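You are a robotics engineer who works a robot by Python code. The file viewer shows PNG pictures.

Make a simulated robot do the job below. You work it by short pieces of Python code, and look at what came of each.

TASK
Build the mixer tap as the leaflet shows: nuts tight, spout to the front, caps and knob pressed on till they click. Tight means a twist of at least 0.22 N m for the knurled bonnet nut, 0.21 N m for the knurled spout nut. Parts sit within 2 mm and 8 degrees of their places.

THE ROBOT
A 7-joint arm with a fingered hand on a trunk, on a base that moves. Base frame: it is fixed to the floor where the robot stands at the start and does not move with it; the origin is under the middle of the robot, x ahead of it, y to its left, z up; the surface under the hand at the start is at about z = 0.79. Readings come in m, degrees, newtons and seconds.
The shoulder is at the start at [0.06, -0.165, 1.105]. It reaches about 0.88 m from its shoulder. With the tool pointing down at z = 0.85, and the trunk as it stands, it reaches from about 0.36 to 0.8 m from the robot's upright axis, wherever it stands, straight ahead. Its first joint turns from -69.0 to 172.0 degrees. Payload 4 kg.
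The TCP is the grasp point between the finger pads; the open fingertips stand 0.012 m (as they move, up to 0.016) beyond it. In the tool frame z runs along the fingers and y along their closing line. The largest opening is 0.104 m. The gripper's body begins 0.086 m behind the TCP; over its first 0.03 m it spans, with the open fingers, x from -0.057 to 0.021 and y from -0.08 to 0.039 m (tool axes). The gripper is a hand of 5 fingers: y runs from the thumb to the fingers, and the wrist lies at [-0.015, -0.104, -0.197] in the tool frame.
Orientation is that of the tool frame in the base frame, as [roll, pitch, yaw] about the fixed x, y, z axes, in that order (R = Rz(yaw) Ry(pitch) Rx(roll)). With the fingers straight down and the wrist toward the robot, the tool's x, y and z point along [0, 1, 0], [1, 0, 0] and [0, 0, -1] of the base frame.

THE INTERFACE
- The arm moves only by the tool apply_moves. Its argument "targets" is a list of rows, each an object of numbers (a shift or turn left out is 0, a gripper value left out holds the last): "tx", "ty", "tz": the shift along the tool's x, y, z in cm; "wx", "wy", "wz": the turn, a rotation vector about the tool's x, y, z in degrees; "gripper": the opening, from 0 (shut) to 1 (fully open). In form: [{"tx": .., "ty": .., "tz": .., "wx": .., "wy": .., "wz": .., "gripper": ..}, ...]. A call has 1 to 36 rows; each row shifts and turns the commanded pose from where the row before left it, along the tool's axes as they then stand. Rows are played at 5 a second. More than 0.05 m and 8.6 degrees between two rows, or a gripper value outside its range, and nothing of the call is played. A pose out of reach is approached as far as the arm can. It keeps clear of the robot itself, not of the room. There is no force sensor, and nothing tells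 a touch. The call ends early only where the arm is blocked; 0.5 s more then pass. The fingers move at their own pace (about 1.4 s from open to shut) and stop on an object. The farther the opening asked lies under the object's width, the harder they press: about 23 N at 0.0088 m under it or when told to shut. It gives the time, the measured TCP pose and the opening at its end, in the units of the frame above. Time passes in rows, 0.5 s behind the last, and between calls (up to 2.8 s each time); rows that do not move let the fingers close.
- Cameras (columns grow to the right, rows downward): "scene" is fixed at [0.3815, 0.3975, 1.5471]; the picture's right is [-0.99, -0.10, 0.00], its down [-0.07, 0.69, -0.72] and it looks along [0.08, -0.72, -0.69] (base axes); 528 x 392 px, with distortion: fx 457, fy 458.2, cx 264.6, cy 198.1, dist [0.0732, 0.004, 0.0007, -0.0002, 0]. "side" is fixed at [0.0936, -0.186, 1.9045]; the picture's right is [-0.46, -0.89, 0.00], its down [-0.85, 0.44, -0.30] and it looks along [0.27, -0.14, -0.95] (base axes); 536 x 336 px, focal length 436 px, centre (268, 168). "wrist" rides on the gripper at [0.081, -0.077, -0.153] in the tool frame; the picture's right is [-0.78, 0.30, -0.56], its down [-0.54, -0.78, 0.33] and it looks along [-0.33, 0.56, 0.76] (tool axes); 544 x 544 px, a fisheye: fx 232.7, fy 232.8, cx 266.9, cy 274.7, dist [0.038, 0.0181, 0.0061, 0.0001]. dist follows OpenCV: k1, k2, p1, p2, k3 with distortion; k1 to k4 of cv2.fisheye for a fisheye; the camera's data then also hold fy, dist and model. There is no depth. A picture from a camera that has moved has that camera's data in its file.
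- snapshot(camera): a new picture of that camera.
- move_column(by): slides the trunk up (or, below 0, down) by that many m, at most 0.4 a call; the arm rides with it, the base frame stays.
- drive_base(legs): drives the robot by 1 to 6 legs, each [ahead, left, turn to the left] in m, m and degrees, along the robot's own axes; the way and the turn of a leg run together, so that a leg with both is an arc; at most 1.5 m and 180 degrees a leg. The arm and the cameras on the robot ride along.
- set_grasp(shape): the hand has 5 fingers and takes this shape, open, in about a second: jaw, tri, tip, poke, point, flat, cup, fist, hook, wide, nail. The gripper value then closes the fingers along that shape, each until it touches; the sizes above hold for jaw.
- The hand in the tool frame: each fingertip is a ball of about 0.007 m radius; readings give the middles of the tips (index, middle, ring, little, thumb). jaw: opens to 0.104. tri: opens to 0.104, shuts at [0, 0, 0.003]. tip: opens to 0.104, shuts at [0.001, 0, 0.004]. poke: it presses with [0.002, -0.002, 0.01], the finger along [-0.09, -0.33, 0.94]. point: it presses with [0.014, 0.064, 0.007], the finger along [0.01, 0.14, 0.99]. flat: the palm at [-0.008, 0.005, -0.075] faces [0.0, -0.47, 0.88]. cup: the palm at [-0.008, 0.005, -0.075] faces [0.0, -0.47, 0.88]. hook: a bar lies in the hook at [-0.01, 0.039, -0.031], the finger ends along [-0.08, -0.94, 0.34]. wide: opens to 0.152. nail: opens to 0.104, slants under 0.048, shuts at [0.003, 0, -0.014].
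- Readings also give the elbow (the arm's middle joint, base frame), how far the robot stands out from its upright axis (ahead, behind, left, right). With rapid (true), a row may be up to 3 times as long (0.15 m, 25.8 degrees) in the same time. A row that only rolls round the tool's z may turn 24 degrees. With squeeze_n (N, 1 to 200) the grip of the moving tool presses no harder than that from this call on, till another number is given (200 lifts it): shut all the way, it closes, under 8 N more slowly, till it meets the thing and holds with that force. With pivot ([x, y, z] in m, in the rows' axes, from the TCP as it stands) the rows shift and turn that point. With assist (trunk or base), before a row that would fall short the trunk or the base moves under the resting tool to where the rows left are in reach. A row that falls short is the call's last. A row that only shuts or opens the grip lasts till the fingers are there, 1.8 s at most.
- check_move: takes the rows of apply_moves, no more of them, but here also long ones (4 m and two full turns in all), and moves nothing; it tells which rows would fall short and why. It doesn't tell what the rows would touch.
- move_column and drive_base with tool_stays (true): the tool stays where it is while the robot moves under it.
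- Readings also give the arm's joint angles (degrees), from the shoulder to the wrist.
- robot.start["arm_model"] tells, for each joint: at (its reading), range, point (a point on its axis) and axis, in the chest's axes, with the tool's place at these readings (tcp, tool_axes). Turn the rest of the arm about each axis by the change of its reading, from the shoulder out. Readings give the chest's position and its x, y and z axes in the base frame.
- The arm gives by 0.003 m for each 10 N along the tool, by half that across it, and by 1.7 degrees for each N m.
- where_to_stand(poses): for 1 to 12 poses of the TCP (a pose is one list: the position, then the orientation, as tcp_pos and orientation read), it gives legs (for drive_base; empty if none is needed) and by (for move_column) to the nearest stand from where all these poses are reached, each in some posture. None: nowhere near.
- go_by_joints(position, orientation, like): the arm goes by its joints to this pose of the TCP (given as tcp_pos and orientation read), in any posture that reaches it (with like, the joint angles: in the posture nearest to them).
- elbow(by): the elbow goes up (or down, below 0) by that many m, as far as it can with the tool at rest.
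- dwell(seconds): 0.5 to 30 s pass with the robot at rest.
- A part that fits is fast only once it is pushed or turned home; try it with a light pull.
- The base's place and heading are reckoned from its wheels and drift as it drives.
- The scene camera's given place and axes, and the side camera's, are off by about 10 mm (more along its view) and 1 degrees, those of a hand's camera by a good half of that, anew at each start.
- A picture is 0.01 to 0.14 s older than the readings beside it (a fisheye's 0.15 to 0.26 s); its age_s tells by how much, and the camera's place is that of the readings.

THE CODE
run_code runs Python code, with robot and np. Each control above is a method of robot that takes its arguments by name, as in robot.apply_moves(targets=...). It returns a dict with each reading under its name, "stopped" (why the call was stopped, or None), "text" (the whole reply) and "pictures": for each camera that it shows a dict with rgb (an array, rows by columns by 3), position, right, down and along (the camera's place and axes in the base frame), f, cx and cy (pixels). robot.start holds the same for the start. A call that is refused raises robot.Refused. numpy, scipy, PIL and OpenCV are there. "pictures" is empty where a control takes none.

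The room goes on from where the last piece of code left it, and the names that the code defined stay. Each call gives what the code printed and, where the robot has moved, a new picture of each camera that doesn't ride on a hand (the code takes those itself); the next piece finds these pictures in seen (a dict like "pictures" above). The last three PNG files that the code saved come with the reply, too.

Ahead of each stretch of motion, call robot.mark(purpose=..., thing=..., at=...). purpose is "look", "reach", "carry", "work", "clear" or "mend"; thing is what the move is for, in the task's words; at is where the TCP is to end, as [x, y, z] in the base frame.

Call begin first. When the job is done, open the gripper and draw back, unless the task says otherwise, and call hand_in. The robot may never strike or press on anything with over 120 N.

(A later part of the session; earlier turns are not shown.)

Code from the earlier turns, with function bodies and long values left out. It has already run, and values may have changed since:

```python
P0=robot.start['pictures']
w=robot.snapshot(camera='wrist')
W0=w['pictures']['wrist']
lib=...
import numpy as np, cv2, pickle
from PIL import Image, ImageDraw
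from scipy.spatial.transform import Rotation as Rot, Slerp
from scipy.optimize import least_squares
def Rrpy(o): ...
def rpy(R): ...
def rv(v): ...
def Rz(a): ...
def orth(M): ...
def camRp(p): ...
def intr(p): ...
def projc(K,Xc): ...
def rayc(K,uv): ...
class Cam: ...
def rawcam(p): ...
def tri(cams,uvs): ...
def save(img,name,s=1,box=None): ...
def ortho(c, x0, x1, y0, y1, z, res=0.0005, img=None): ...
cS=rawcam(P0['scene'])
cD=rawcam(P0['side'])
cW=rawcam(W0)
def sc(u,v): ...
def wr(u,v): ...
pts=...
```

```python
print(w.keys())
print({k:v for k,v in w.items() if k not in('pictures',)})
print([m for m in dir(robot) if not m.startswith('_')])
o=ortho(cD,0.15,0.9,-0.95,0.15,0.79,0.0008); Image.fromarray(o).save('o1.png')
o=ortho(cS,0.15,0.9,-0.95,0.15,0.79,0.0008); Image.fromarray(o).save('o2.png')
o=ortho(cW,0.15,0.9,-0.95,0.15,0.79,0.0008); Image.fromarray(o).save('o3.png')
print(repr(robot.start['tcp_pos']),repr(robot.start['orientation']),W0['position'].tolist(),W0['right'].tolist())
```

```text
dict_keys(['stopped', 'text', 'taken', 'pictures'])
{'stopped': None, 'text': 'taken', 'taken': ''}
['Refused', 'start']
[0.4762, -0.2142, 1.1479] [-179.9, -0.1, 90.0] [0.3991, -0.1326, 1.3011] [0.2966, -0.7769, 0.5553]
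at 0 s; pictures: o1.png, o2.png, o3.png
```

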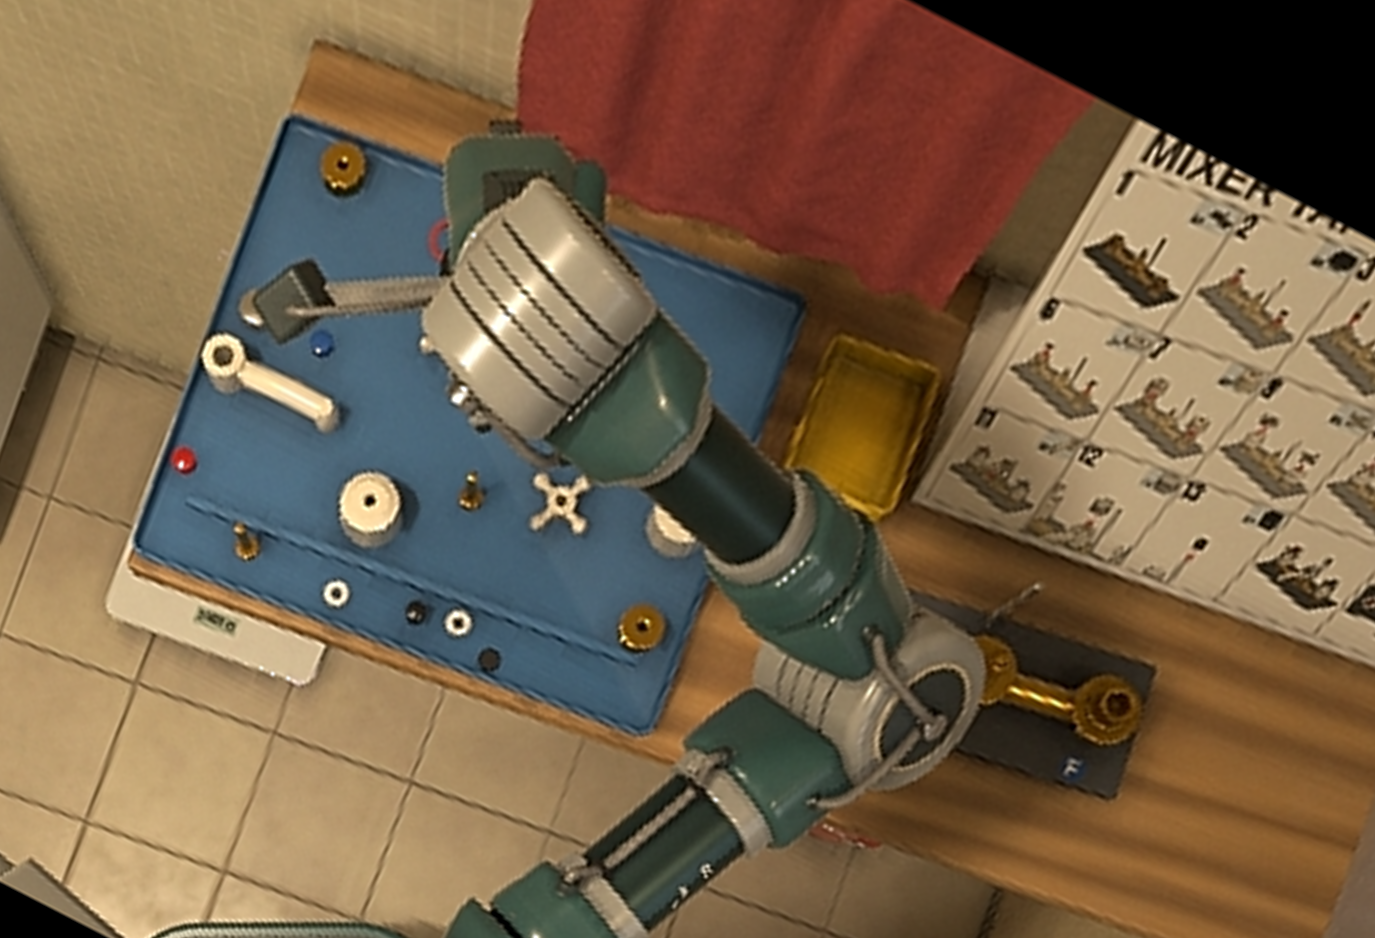

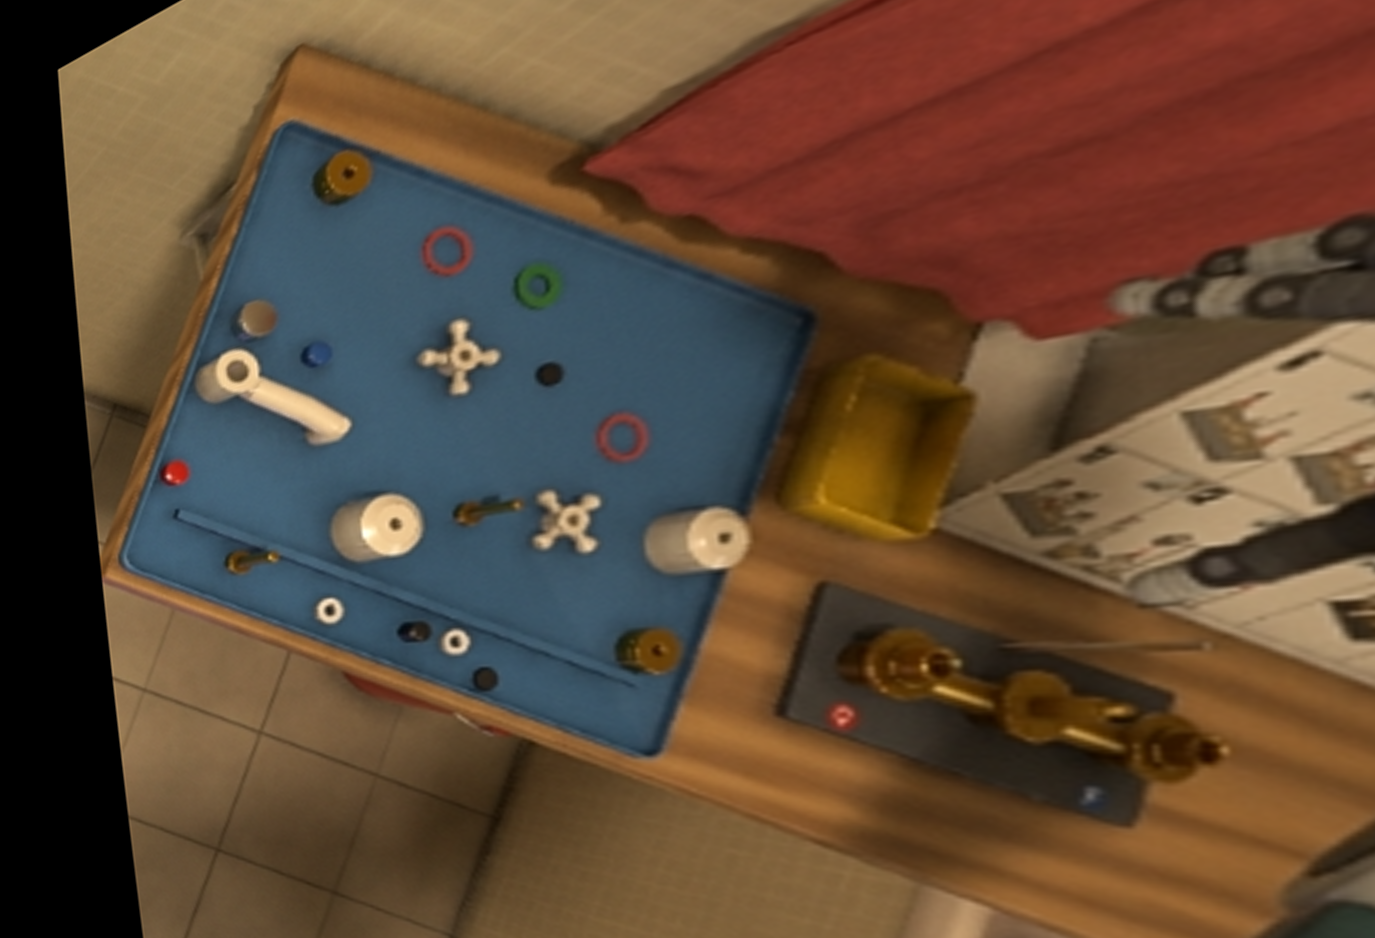

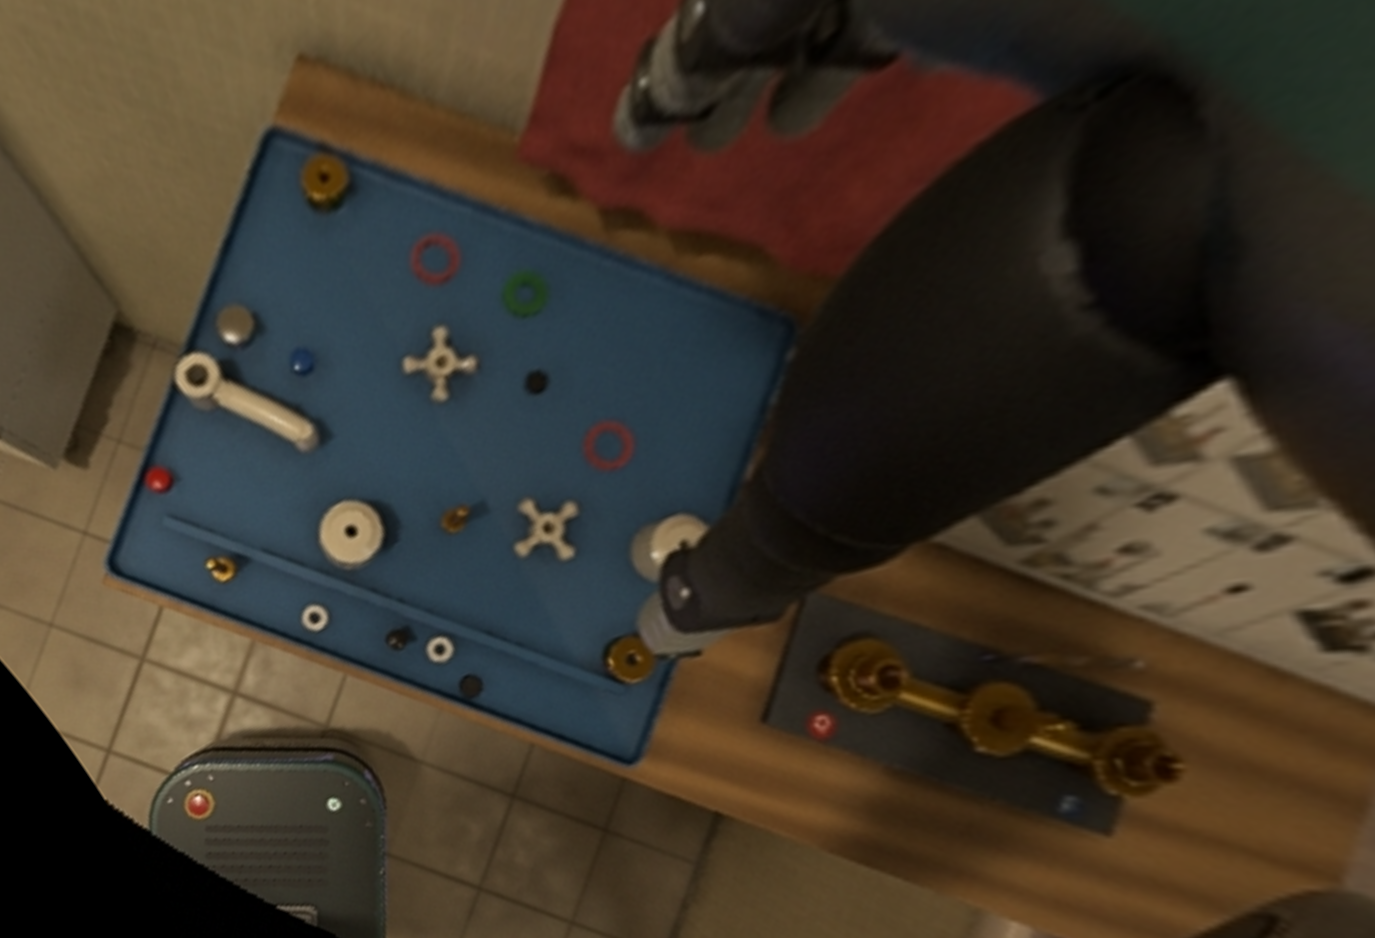

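```python
lib2 = r'''
def Rhead(h):  # fingers straight down, tool y at heading h
    return Rz(h)@np.array([[0,1,0],[1,0,0],[0,0,-1.]])
def head_of(R): return np.degrees(np.arctan2(R[1,1],R[0,1]))
def rows_for(poses,p0,R0,grips=None):
    rows=[]; p,R=np.array(p0,float),R0
    for i,(q,Q) in enumerate(poses):
        t=R.T@(np.asarray(q)-p)*100; w=Rot.from_matrix(R.T@Q).as_rotvec(degrees=True)
        r=dict(tx=float(t[0]),ty=float(t[1]),tz=float(t[2]),wx=float(w[0]),wy=float(w[1]),wz=float(w[2]))
        if grips is not None and grips[i] is not None: r['gripper']=float(grips[i])
        rows.append(r); p,R=np.asarray(q,float),Q
    return rows
AM=robot.start['arm_model']
def fk(q,chest=None):
    T=np.eye(4); org=[];axs=[]
    for i in range(7):
        a=np.array(AM['axis'][i]); a=a/np.linalg.norm(a); pt=np.array(AM['point'][i])
        org.append(T[:3,:3]@pt+T[:3,3]); axs.append(T[:3,:3]@a)
        Ri=rv(a*np.radians(q[i]-AM['at'][i])); Ti=np.eye(4); Ti[:3,:3]=Ri; Ti[:3,3]=pt-Ri@pt
        T=T@Ti
    p=T[:3,:3]@np.array(AM['tcp'])+T[:3,3]; R=T[:3,:3]@orth(np.array(AM['tool_axes']).T)
    cp,cR=chest if chest else (np.array(robot.start['chest position']),orth(np.array(robot.start['chest axes']).T))
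    return cp+cR@p,cR@R,[cp+cR@o for o in org]
RNG=np.array(AM['range'])
def ik(p,R,q0,chest=None,wm=0.002):
    def f(q):
        a,B,_=fk(q,chest)
        return np.r_[(a-p)*100,Rot.from_matrix(R.T@B).as_rotvec()*20,wm*((q-RNG.mean(1))/(RNG[:,1]-RNG[:,0])*2)**3*10]
    s=least_squares(f,np.clip(q0,RNG[:,0]+1,RNG[:,1]-1),bounds=(RNG[:,0],RNG[:,1]))
    return s.x,np.linalg.norm(f(s.x)[:6])
'''
open('lib2.py','w').write(lib2); exec(lib2)
CP=np.array(robot.start['tcp_pos']); CR=Rrpy(robot.start['orientation'])
print(fk(robot.start['joint angles'])[:2],CR)
q0=np.array(robot.start['joint angles'])
for nm,p in dict(hot=[0.38,-0.52,0.86],cold=[0.315,-0.70,0.86],seal1=[0.352,-0.226,0.79],nutA=[0.757,-0.115,0.80],red=[0.52,0.015,0.8]).items():
    print(nm)
    for h in [-120,-90,-60,-30,0,30,60,90,120]:
        q,e=ik(np.array(p),Rhead(h),q0)
        r=robot.check_move(targets=rows_for([(p,Rhead(h))],CP,CR))
        print('  ',h,np.round(q),round(e,3),r['text'][:170].replace('\n',' | '))
```

```text
61], [0.249, -0.727, 0.88
   -90 [   9.  114.  -47.   90. -107.   51.  -82.] 0.0 every row is in reach | fingertips at the last pose, as now bent (base frame): [[0.321, -0.757, 0.858], [0.304, -0.759, 0.857], [0.287, -0.759, 0.861], [0.271, -0.756, 0.88
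   -60 [  17.  117.  -60.   91. -101.   27. -114.] 0.0 every row is in reach | fingertips at the last pose, as now bent (base frame): [[0.349, -0.747, 0.859], [0.335, -0.756, 0.858], [0.32, -0.765, 0.861], [0.306, -0.77, 0.88],
   -30 [  76.  112.  -92.   86.  -90.   39. -172.] 1.004 would fall short: row 1 (row 1: joint 7 at its end (1 is at the shoulder); short by 0.048 m and 2.0 degrees; another posture of the arm reaches the last pose; with assist
   0 [ -29.  122.  -60.   67. -129.  -52. -108.] 0.0 would fall short: row 1 (row 1: joint 7 at its end (1 is at the shoulder); short by 0.284 m and 0.0 degrees; another posture of the arm reaches the last pose; with assist
   30 [ -44.  114.  -47.   44. -140.  -77. -118.] 0.0 would fall short: row 1 (row 1: joint 7 at its end (1 is at the shoulder); short by 0.372 m and 20.0 degrees; another posture of the arm reaches the last pose; with assis
   60 [ -66.  108.  -11.   23. -164.  -96. -131.] 1.074 would fall short: row 1 (row 1: joint 7 at its end (1 is at the shoulder); short by 0.416 m and 43.0 degrees; no clear posture reaches the last pose from here; it does wi
   90 [ -66.  115.  -24.   26. -164. -102. -158.] 3.056 would fall short: row 1 (row 1: joint 7 at its end (1 is at the shoulder); short by 0.445 m and 69.0 degrees; no clear posture reaches the last pose from here; it does wi
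   120 [ -66.  123.  -34.   32. -164. -101. -172.] 6.482 would fall short: row 1 (row 1: joint 7 at its end (1 is at the shoulder); short by 0.462 m and 95.0 degrees; no clear posture reaches the last pose from here; it does wi
seal1
   -120 [  99.   46. -125.  122.  -90.   99.   15.] 0.0 every row is in reach | fingertips at the last pose, as now bent (base frame): [[0.328, -0.279, 0.788], [0.312, -0.271, 0.786], [0.298, -0.263, 0.79], [0.286, -0.253, 0.809
   -90 [ 100.   47. -128.  132. -108.  100.   -3.] 0.0 every row is in reach | fingertips at the last pose, as now bent (base frame): [[0.357, -0.284, 0.788], [0.34, -0.285, 0.787], [0.323, -0.285, 0.791], [0.308, -0.283, 0.809
   -60 [  92.   57. -122.  141. -133.  103.  -31.] 0.0 every row is in reach | fingertips at the last pose, as now bent (base frame): [[0.386, -0.273, 0.788], [0.371, -0.282, 0.787], [0.357, -0.291, 0.791], [0.343, -0.296, 0.81
   -30 [ 111.   61. -147.  144. -148.   80.  -54.] 1.232 would fall short: row 1 (row 1: joint 4 at its end (1 is at the shoulder); short by 0.143 m and 12.0 degrees; the last pose is in reach with the trunk moved by 0.05 m; wi
   0 [ 114.   84. -147.  144. -155.   57.  -99.] 0.692 would fall short: row 1 (row 1: joint 4 at its end (1 is at the shoulder); short by 0.126 m and 0.0 degrees; the last pose is in reach with the trunk moved by 0.05 m; wit
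   30 [  -2.   96.  -30.  139. -136.   32. -140.] 0.0 every row is in reach | fingertips at the last pose, as now bent (base frame): [[0.398, -0.191, 0.787], [0.408, -0.206, 0.786], [0.416, -0.22, 0.791], [0.422, -0.234, 0.81]
   60 [ -35.  128.  -12.  129. -140.   -8. -143.] 0.0 would fall short: row 1 (row 1: joint 7 at its end (1 is at the shoulder); short by 0.138 m and 22.0 degrees; another posture of the arm reaches the last pose; with assis
   90 [ 113.   68. -147.  138. -131.   35. -172.] 10.511 would fall short: row 1 (row 1: joint 7 at its end (1 is at the shoulder); short by 0.216 m and 51.0 degrees; another posture of the arm reaches the last pose; with assis
   120 [ 112.   50. -147.  142. -136.   42. -172.] 16.357 would fall short: row 1 (row 1: joint 7 at its end (1 is at the shoulder); short by 0.255 m and 81.0 degrees; another posture of the arm reaches the last pose; with assis
nutA
   -120 [  81.   -8.  -81.    7. -128.   95.  -47.] 6.493 would fall short: row 1 (row 1: the arm is stretched; short by 0.083 m and 22.0 degrees; no clear posture reaches the last pose from here; it does with the base 0.2 m ahe
   -90 [  81.   -9.  -93.    7. -125.   86.  -71.] 3.101 would fall short: row 1 (row 1: the arm is stretched; short by 0.042 m and 8.0 degrees; no clear posture reaches the last pose from here; it does with the base 0.1 m ahea
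   -60 [  83.   -1. -104.   23. -117.   77.  -88.] 0.0 every row is in reach | fingertips at the last pose, as now bent (base frame): [[0.79, -0.162, 0.798], [0.776, -0.171, 0.797], [0.761, -0.179, 0.801], [0.747, -0.185, 0.82]
   -30 [  86.   15. -104.   50. -121.   63. -102.] 0.0 every row is in reach | fingertips at the last pose, as now bent (base frame): [[0.809, -0.138, 0.798], [0.802, -0.153, 0.797], [0.793, -0.168, 0.801], [0.784, -0.18, 0.82]
   0 [  85.   23. -101.   55. -113.   47. -135.] 0.0 every row is in reach | fingertips at the last pose, as now bent (base frame): [[0.814, -0.108, 0.798], [0.815, -0.125, 0.797], [0.815, -0.142, 0.801], [0.813, -0.157, 0.82
   30 [  87.   26. -107.   57.  -90.   35. -172.] 2.173 would fall short: row 1 (row 1: joint 7 at its end (1 is at the shoulder); short by 0.053 m and 4.0 degrees; another posture of the arm reaches the last pose; with assist
   60 [ 101.   24. -138.   71.  -90.    9. -172.] 8.996 would fall short: row 1 (row 1: joint 7 at its end (1 is at the shoulder); short by 0.212 m and 28.0 degrees; the last pose is in reach with the trunk moved by -0.05 m; w
   90 [  81.    8. -147.    5. -164.  -75. -106.] 5.454 would fall short: row 1 (row 1: joint 7 at its end (1 is at the shoulder); short by 0.283 m and 55.0 degrees; no clear posture reaches the last pose from here; it does wi
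   120 [  80.    8. -147.    3. -164.  -85. -128.] 9.601 would fall short: row 1 (row 1: joint 7 at its end (1 is at the shoulder); short by 0.325 m and 85.0 degrees; no clear posture reaches the last pose from here; it does wi
red
   -120 [  94.   -2. -119.   64.  -72.  103.    1.] 0.0 every row is in reach | fingertips at the last pose, as now bent (base frame): [[0.495, -0.038, 0.797], [0.48, -0.03, 0.796], [0.465, -0.022, 0.8], [0.453, -0.012, 0.819], 
   -90 [  97.    0. -120.   78.  -86.   98.  -16.] 0.0 every row is in reach | fingertips at the last pose, as now bent (base frame): [[0.525, -0.042, 0.797], [0.508, -0.043, 0.796], [0.491, -0.043, 0.8], [0.476, -0.041, 0.819]
   -60 [  99.    5. -120.   92. -103.   92.  -32.] 0.0 every row is in reach | fingertips at the last pose, as now bent (base frame): [[0.553, -0.032, 0.797], [0.539, -0.041, 0.796], [0.524, -0.05, 0.8], [0.51, -0.055, 0.819], 
   -30 [  97.   14. -117.  104. -122.   85.  -53.] 0.0 every row is in reach | fingertips at the last pose, as now bent (base frame): [[0.572, -0.008, 0.797], [0.565, -0.023, 0.796], [0.556, -0.038, 0.8], [0.547, -0.05, 0.819],
   0 [  89.   27. -108.  111. -136.   74.  -83.] 0.0 every row is in reach | fingertips at the last pose, as now bent (base frame): [[0.577, 0.022, 0.797], [0.578, 0.005, 0.796], [0.578, -0.012, 0.8], [0.576, -0.027, 0.819], 
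   30 [  82.   36. -100.  111. -133.   56. -121.] 0.0 every row is in reach | fingertips at the last pose, as now bent (base frame): [[0.566, 0.05, 0.797], [0.576, 0.036, 0.796], [0.584, 0.021, 0.8], [0.59, 0.007, 0.819], [0.4
   60 [  89.   37. -107.  103. -102.   36. -169.] 0.0 every row is in reach | fingertips at the last pose, as now bent (base frame): [[0.543, 0.069, 0.797], [0.558, 0.061, 0.796], [0.573, 0.053, 0.8], [0.585, 0.043, 0.819], [0
   90 [ 112.   20. -147.   93. -164.  -23. -108.] 2.732 would fall short: row 1 (row 1: joint 7 at its end (1 is at the shoulder); short by 0.177 m and 38.0 degrees; another posture of the arm reaches the last pose; with assis
   120 [ 107.   15. -147.   80. -164.  -48. -127.] 5.842 would fall short: row 1 (row 1: joint 7 at its end (1 is at the shoulder); short by 0.249 m and 72.0 degrees; another posture of the arm reaches the last pose; with assis
at 0 s; pictures: scene, side
```

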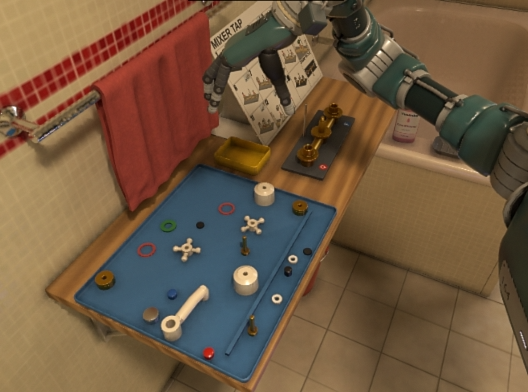

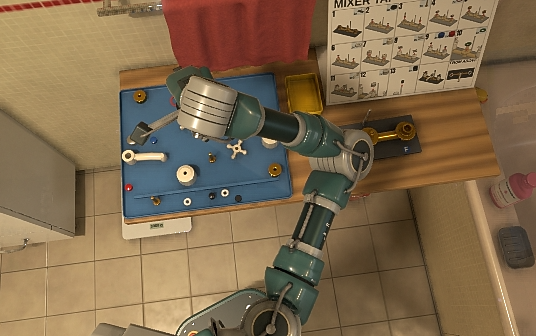

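```python
def chk(poses,p0=None,R0=None):
    r=robot.check_move(targets=rows_for(poses,CP if p0 is None else p0,CR if R0 is None else R0))
    return r['text'].split('\n')[0]
for nm,p in dict(hot=[0.38,-0.52,0.86],mid=[0.347,-0.61,0.88],cold=[0.315,-0.70,0.86],seal1=[0.352,-0.226,0.79],seal2=[0.596,-0.278,0.79],nutB=[0.376,-0.353,0.80]).items():
    print(nm)
    q=np.array([60,80,-90,100,-100,80,-50.])
    for h in [-30,-50,-70,-110,-150,-180,-210,-240]:
        q,e=ik(np.array(p),Rhead(h),q)
        t=chk([(np.array(p)+[0,0,0.08],Rhead(-90)),(p,Rhead(-90)),(p,Rhead(h))])
        print('  ',h,np.round(q),round(e,2),t[:70])
```

```text
hot
   -30 [  28.  115.  -57.  115. -118.   32. -117.] 0.0 every row is in reach
   -50 [  27.  112.  -52.  118. -126.   51.  -93.] 0.0 every row is in reach
   -70 [   6.  112.  -33.  117. -122.   62.  -72.] 0.0 every row is in reach
   -110 [ -24.  118.   -6.  107. -100.   78.  -42.] 0.0 every row is in reach
   -150 [-40. 124.   3.  89. -73.  87. -23.] 0.0 every row is in reach
   -180 [-47. 126.   4.  76. -54.  92.  -9.] 0.0 every row is in reach
   -210 [-50. 125.   3.  66. -37.  95.   7.] 0.0 every row is in reach
   -240 [-48. 119.   2.  63. -25.  93.  29.] 0.0 every row is in reach
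mid
   -30 [  39.  117.  -68.  102.  -91.   28. -152.] 0.0 every row is in reach
   -50 [  30.  118.  -60.  106. -112.   37. -112.] 0.0 every row is in reach
   -70 [  24.  115.  -52.  107. -116.   53.  -89.] 0.0 every row is in reach
   -110 [  -8.  116.  -24.   99. -102.   73.  -57.] 0.0 every row is in reach
   -150 [-32. 121.  -8.  80. -76.  86. -36.] 0.0 every row is in reach
   -180 [-45. 123.  -4.  64. -55.  94. -24.] 0.0 every row is in reach
   -210 [-55. 123.  -3.  48. -35. 102.  -9.] 0.0 every row is in reach
   -240 [-59. 119.  -2.  39. -19. 105.  12.] 0.0 every row is in reach
cold
   -30 [  76.  112.  -92.   86.  -90.   39. -172.] 1.0 would fall short: row 3 (row 3: joint 7 at its end (1 is at the should
   -50 [  25.  116.  -66.   89.  -91.   23. -135.] 0.0 every row is in reach
   -70 [  17.  116.  -58.   91. -107.   36. -101.] 0.0 every row is in reach
   -110 [  -5.  112.  -34.   85. -101.   64.  -69.] 0.0 every row is in reach
   -150 [-38. 115.  -8.  64. -78.  82. -50.] 0.0 every row is in reach
   -180 [-62. 121.  -3.  40. -49.  93. -42.] 0.0 every row is in reach
   -210 [-66. 118.   0.  32. -36. 101. -22.] 2.06 would fall short: row 3 (row 3: joint 6 at its end (1 is at the should
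   -240 [-66. 114.   0.  27. -21. 104.   2.] 3.27 would fall short: row 3 (row 3: joint 6 at its end (1 is at the should
seal1
   -30 [ 111.   61. -147.  144. -148.   80.  -54.] 1.23 would fall short: row 3 (row 3: joint 4 at its end (1 is at the should
   -50 [  84.   63. -115.  144. -143.  102.  -44.] 0.0 every row is in reach
   -70 [  97.   52. -126.  139. -124.  102.  -19.] 0.0 every row is in reach
   -110 [ 100.   46. -126.  126.  -95.   99.    9.] 0.0 every row is in reach
   -150 [  95.   50. -118.  114.  -77.   98.   31.] 0.0 every row is in reach
   -180 [  88.   57. -108.  109.  -69.   95.   50.] 0.0 every row is in reach
   -210 [ 77.  66. -95. 108. -65.  88.  69.] 0.0 every row is in reach
   -240 [ 61.  74. -78. 112. -65.  76.  90.] 0.0 every row is in reach
seal2
   -30 [  80.   57.  -97.   99. -136.   69.  -94.] 0.0 every row is in reach
   -50 [  86.   50. -105.   95. -132.   80.  -74.] 0.0 every row is in reach
   -70 [  91.   43. -111.   89. -122.   87.  -58.] 0.0 every row is in reach
   -110 [  93.   31. -118.   68.  -98.   98.  -33.] 0.0 every row is in reach
   -150 [  88.   22. -116.   41.  -79.  107.  -14.] 0.0 every row is in reach
   -180 [  82.   17. -106.   18.  -75.  114.    0.] 0.0 every row is in reach
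   -210 [ 79.  17. -88.   7. -77. 114.  22.] 0.08 every row is in reach
   -240 [  79.   19. -113.    2.  -39.  109.   45.] 1.19 every row is in reach
nutB
   -30 [  23.   97.  -52.  136. -148.   62.  -86.] 0.0 every row is in reach
   -50 [  35.   88.  -59.  136. -145.   83.  -73.] 0.0 every row is in reach
   -70 [  68.   81.  -90.  133. -138.   98.  -55.] 0.0 every row is in reach
   -110 [  94.   69. -116.  120. -111.  106.  -17.] 0.0 every row is in reach
   -150 [  96.   65. -117.  106.  -87.  105.   10.] 0.0 every row is in reach
   -180 [  92.   67. -111.   97.  -74.  103.   29.] 0.0 every row is in reach
   -210 [ 82.  73. -99.  93. -65.  98.  49.] 0.0 every row is in reach
   -240 [ 66.  79. -81.  94. -60.  88.  70.] 0.0 every row is in reach
at 0 s; pictures: scene, side
```

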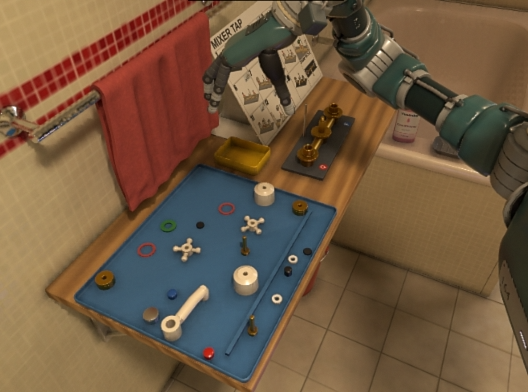

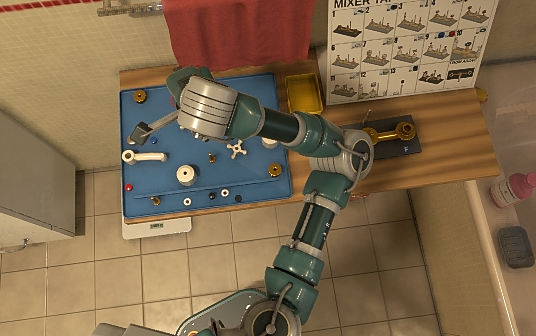

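```python
lib3 = r'''
class St: pass
S=St(); S.p=np.array(robot.start['tcp_pos']); S.R=Rrpy(robot.start['orientation']); S.last=robot.start; S.g=1.0
OBS=[]
def upd(r):
    if 'tcp_pos' in r: S.last=r
    return r
def show(r=None):
    r=r or S.last
    p=np.array(r['tcp_pos']); R=Rrpy(r['orientation'])
    e=Rot.from_matrix(R@S.R.T).as_rotvec(degrees=True)
    print('t',r['t'],'tcp',p,'head %.1f'%head_of(R),'err mm',np.round((p-S.p)*1000,1),'deg',np.round(e,2),'w',r['width'],'stop',r['stopped'])
def state():
    r=S.last; show(); print('  q',r['joint angles'],'elbow',r['elbow'],'tips',r['fingertips'],'trunk',r['trunk travel left (down, up)'])
def snap(tag=''):
    w=robot.snapshot(camera='wrist')['pictures']['wrist']; r=S.last
    o=dict(pic=w,p=np.array(r['tcp_pos']),R=Rrpy(r['orientation']),tips=np.array(r['fingertips']),width=r['width'],shape=r['shape'],tag=tag,cp=S.p.copy(),cR=S.R.copy(),q=r['joint angles'])
    OBS.append(o); print('obs',len(OBS)-1,tag); return o
def path(wps,vmax=0.04,wmax=7.5,blend=0.03,ease=True,p0=None,R0=None):
    # wps: list of (p,R); rounded corners, eased start and end
    P=[S.p if p0 is None else np.array(p0)]+[np.array(w[0],float) for w in wps]; Rs=[S.R if R0 is None else R0]+[w[1] for w in wps]
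    L=[max(np.linalg.norm(P[i+1]-P[i])/vmax,np.degrees(Rot.from_matrix(Rs[i].T@Rs[i+1]).magnitude())/wmax,1e-6) for i in range(len(P)-1)]
    T=np.r_[0,np.cumsum(L)]; sl=Slerp(T,Rot.from_matrix(Rs))
    def pos(t):
        x=np.array([np.interp(t,T,[q[k] for q in P]) for k in range(3)])
        for i in range(1,len(P)-1):
            va=(P[i]-P[i-1])/L[i-1]; vb=(P[i+1]-P[i])/L[i]
            b=min(L[i-1]/2,L[i]/2,blend/max(np.linalg.norm(va),np.linalg.norm(vb),1e-9))
            if abs(t-T[i])<b:
                u=(t-T[i]+b)/(2*b); A=P[i]-va*b; B=P[i]+vb*b
                x=(1-u)**2*A+2*u*(1-u)*P[i]+u*u*B
        return x
    tot=T[-1]
    if ease:
        n=1
        while True:
            v=np.minimum(1,np.minimum((np.arange(n)+1)/2.5,(n-np.arange(n))/2.5))
            if v.sum()>=tot-1e-6: break
            n+=1
        ts=np.cumsum(v)/v.sum()*tot
    else:
        n=max(1,int(np.ceil(tot-1e-6))); ts=np.arange(1,n+1)/n*tot
    ts=np.minimum(ts,tot)
    return [(pos(t),sl(t).as_matrix()) for t in ts]
def run(poses,grips=None,check=True,quiet=False,**kw):
    if check:
        pp,RR=S.p,S.R
        t=robot.check_move(targets=rows_for(poses[:36],pp,RR))['text']
        if not t.startswith('every row'):
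            print('NOT MOVED:',t[:500]); raise RuntimeError('reach')
    for k in range(0,len(poses),36):
        ps=poses[k:k+36]; gs=None if grips is None else grips[k:k+36]
        r=upd(robot.apply_moves(targets=rows_for(ps,S.p,S.R,gs),**kw))
        S.p,S.R=np.array(ps[-1][0],float),ps[-1][1]
        if gs is not None:
            for g in gs:
                if g is not None: S.g=g
        if r['stopped']:
            print('STOPPED',r['text'][:600]); show(); raise RuntimeError('stopped')
    if not quiet: show()
    return r
def go(wps,g=None,gat=0.0,vmax=0.04,wmax=7.5,blend=0.03,ease=True,**kw):
    ps=path(wps,vmax,wmax,blend,ease); gs=None
    if g is not None:
        gs=[None]*len(ps); gs[min(len(ps)-1,int(gat*len(ps)))]=g
    return run(ps,gs,**kw)
def grip(g,**kw):
    return run([(S.p,S.R)],[g],check=False,**kw)
def mark(purpose,thing,at): robot.mark(purpose=purpose,thing=thing,at=[round(float(x),4) for x in at])
'''
open('lib3.py','w').write(lib3); exec(lib3)
snap('start jaw')
seal1=np.array([0.355,-0.228,0.79])
mark('reach','seat washer (black seal)',seal1+[0,0,0.005])
upd(robot.set_grasp(shape='nail')); state()
go([([0.44,-0.22,1.02],Rhead(-40))],g=0.27); state()
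o=snap('way1'); save(o['pic']['rgb'],'w.png',2.5)
```

```text
obs 0 start jaw
t 0.9 tcp [ 0.4763 -0.2146  1.1484] head 0.0 err mm [ 0.1 -0.4  0.5] deg [ 0.1 -0.   0. ] w 0.1032 stop None
  q [89.1, 52.9, -39.9, 113.1, -104.5, 114.4, -132.8] elbow [0.276, -0.428, 1.1159] tips [[0.0002, 0.0588, 0.0026], [-0.0088, -0.0038, -0.0414], [-0.0254, -0.0065, -0.0499], [-0.0359, -0.009, -0.0557], [-0.0006, -0.0591, 0.0027]] trunk [-0.6, 0.31]
t 3.4 tcp [ 0.4392 -0.2185  1.0209] head -40.1 err mm [-0.8  1.5  0.9] deg [ 0.01 -0.14 -0.1 ] w 0.0276 stop None
t 3.4 tcp [ 0.4392 -0.2185  1.0209] head -40.1 err mm [-0.8  1.5  0.9] deg [ 0.01 -0.14 -0.1 ] w 0.0276 stop None
  q [96.8, 60.1, -73.5, 131.5, -110.1, 115.9, -79.3] elbow [0.2406, -0.4501, 1.1334] tips [[0.0027, 0.0211, -0.0141], [-0.009, -0.0048, -0.0472], [-0.0248, -0.0063, -0.0554], [-0.036, -0.0073, -0.061], [0.0019, -0.0224, -0.0153]] trunk [-0.6, 0.31]
obs 1 way1
at 3 s; pictures: scene, side, w.png
```

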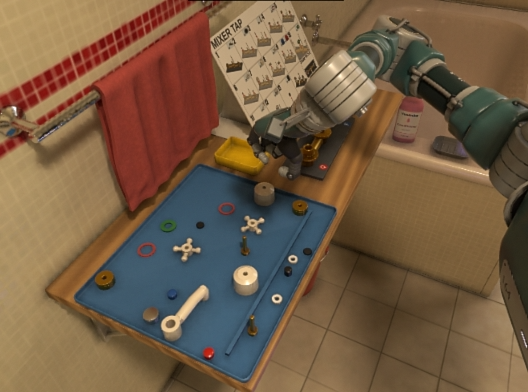

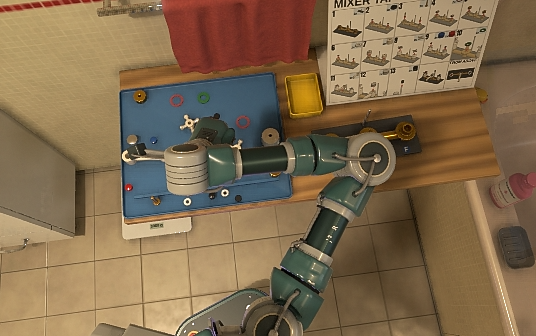

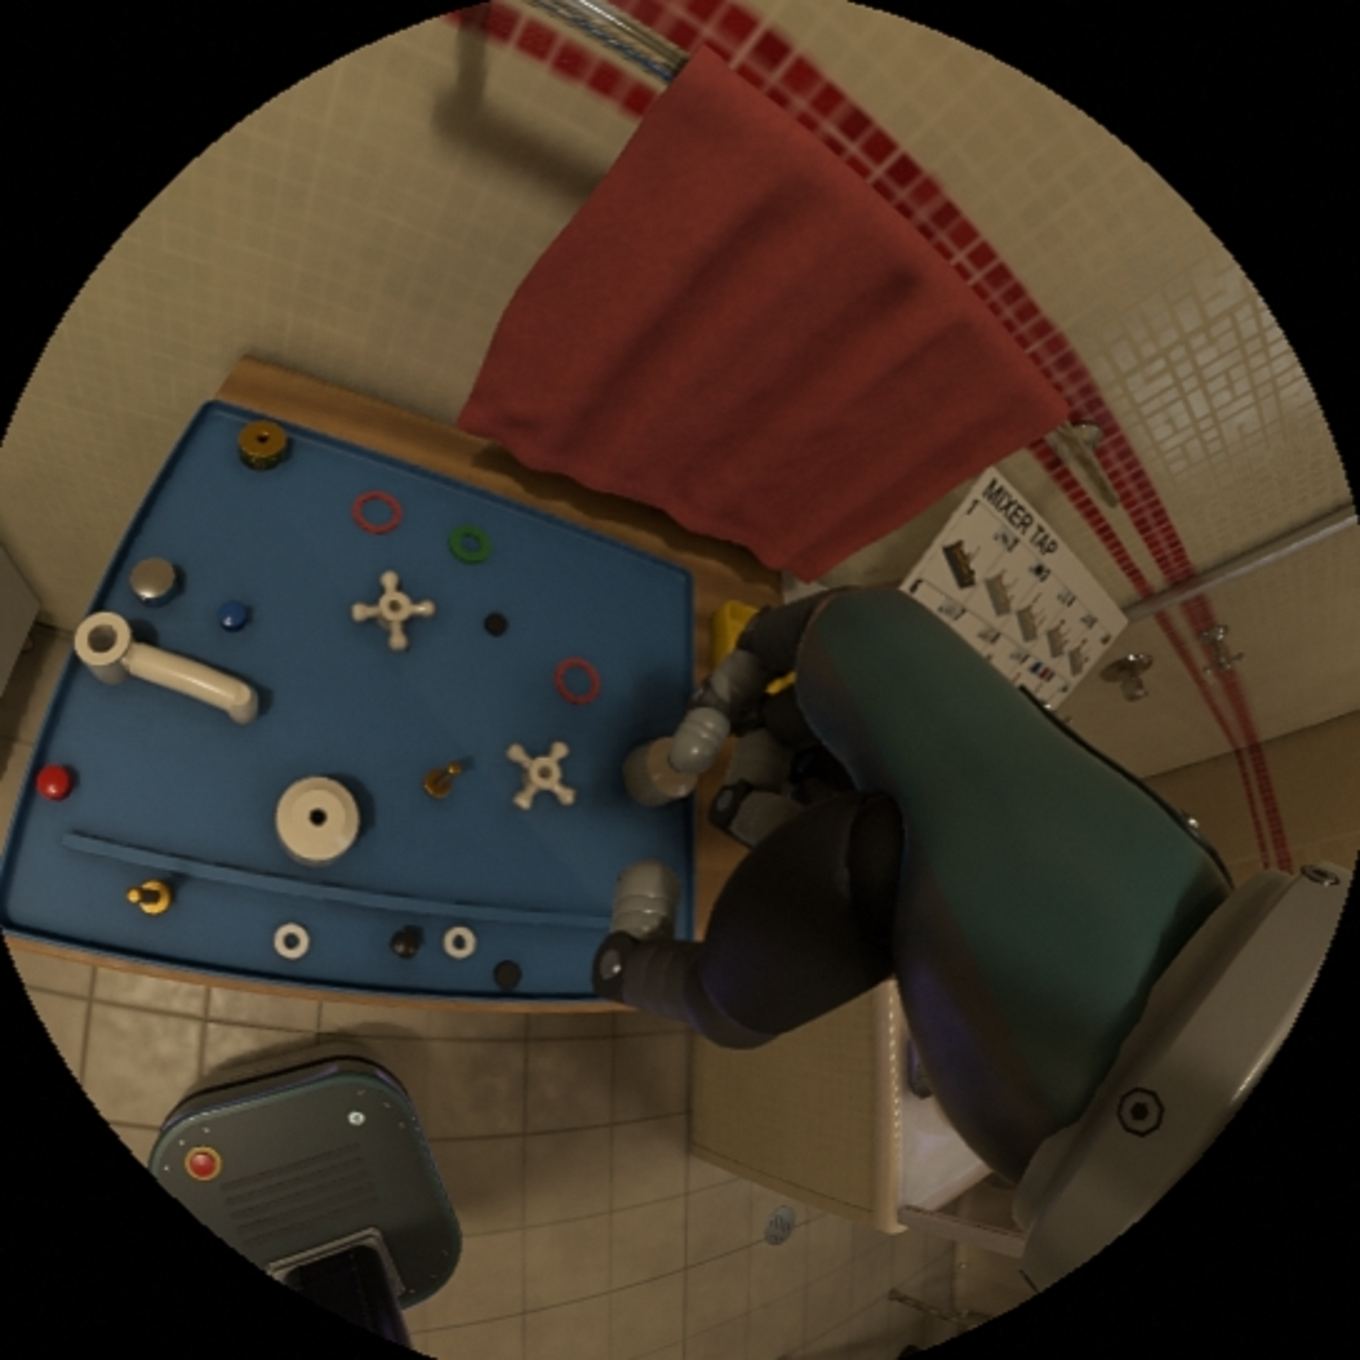

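```python
SEEN=[(seen,S.last)]
go([([0.395,-0.224,0.92],Rhead(-80))]); state()
o=snap('way2'); save(o['pic']['rgb'],'w2.png',2.5)
go([([0.358,-0.228,0.835],Rhead(-110))]); state()
o=snap('above seal1'); save(o['pic']['rgb'],'w3.png',2.5)
```

```text
t 5.2 tcp [ 0.3933 -0.221   0.9226] head -79.9 err mm [-1.7  3.   2.6] deg [-0.18 -0.13  0.1 ] w 0.0276 stop None
t 5.2 tcp [ 0.3933 -0.221   0.9226] head -79.9 err mm [-1.7  3.   2.6] deg [-0.18 -0.13  0.1 ] w 0.0276 stop None
  q [111.6, 51.8, -110.9, 132.7, -97.3, 113.1, -23.9] elbow [0.2714, -0.4216, 1.1811] tips [[0.0027, 0.0211, -0.0141], [-0.009, -0.0048, -0.0472], [-0.0248, -0.0063, -0.0554], [-0.036, -0.0073, -0.061], [0.0019, -0.0224, -0.0153]] trunk [-0.6, 0.31]
obs 2 way2
t 7.4 tcp [ 0.3582 -0.2269  0.8365] head -110.0 err mm [0.2 1.1 1.5] deg [-0.16 -0.15 -0.  ] w 0.0276 stop None
t 7.4 tcp [ 0.3582 -0.2269  0.8365] head -110.0 err mm [0.2 1.1 1.5] deg [-0.16 -0.15 -0.  ] w 0.0276 stop None
  q [105.0, 47.4, -122.1, 127.3, -89.9, 104.2, 7.6] elbow [0.2971, -0.4048, 1.1587] tips [[0.0027, 0.0211, -0.0141], [-0.009, -0.0048, -0.0472], [-0.0248, -0.0063, -0.0554], [-0.036, -0.0073, -0.061], [0.0019, -0.0224, -0.0153]] trunk [-0.6, 0.31]
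obs 3 above seal1
at 7 s; pictures: scene, side, w2.png, w3.png
```

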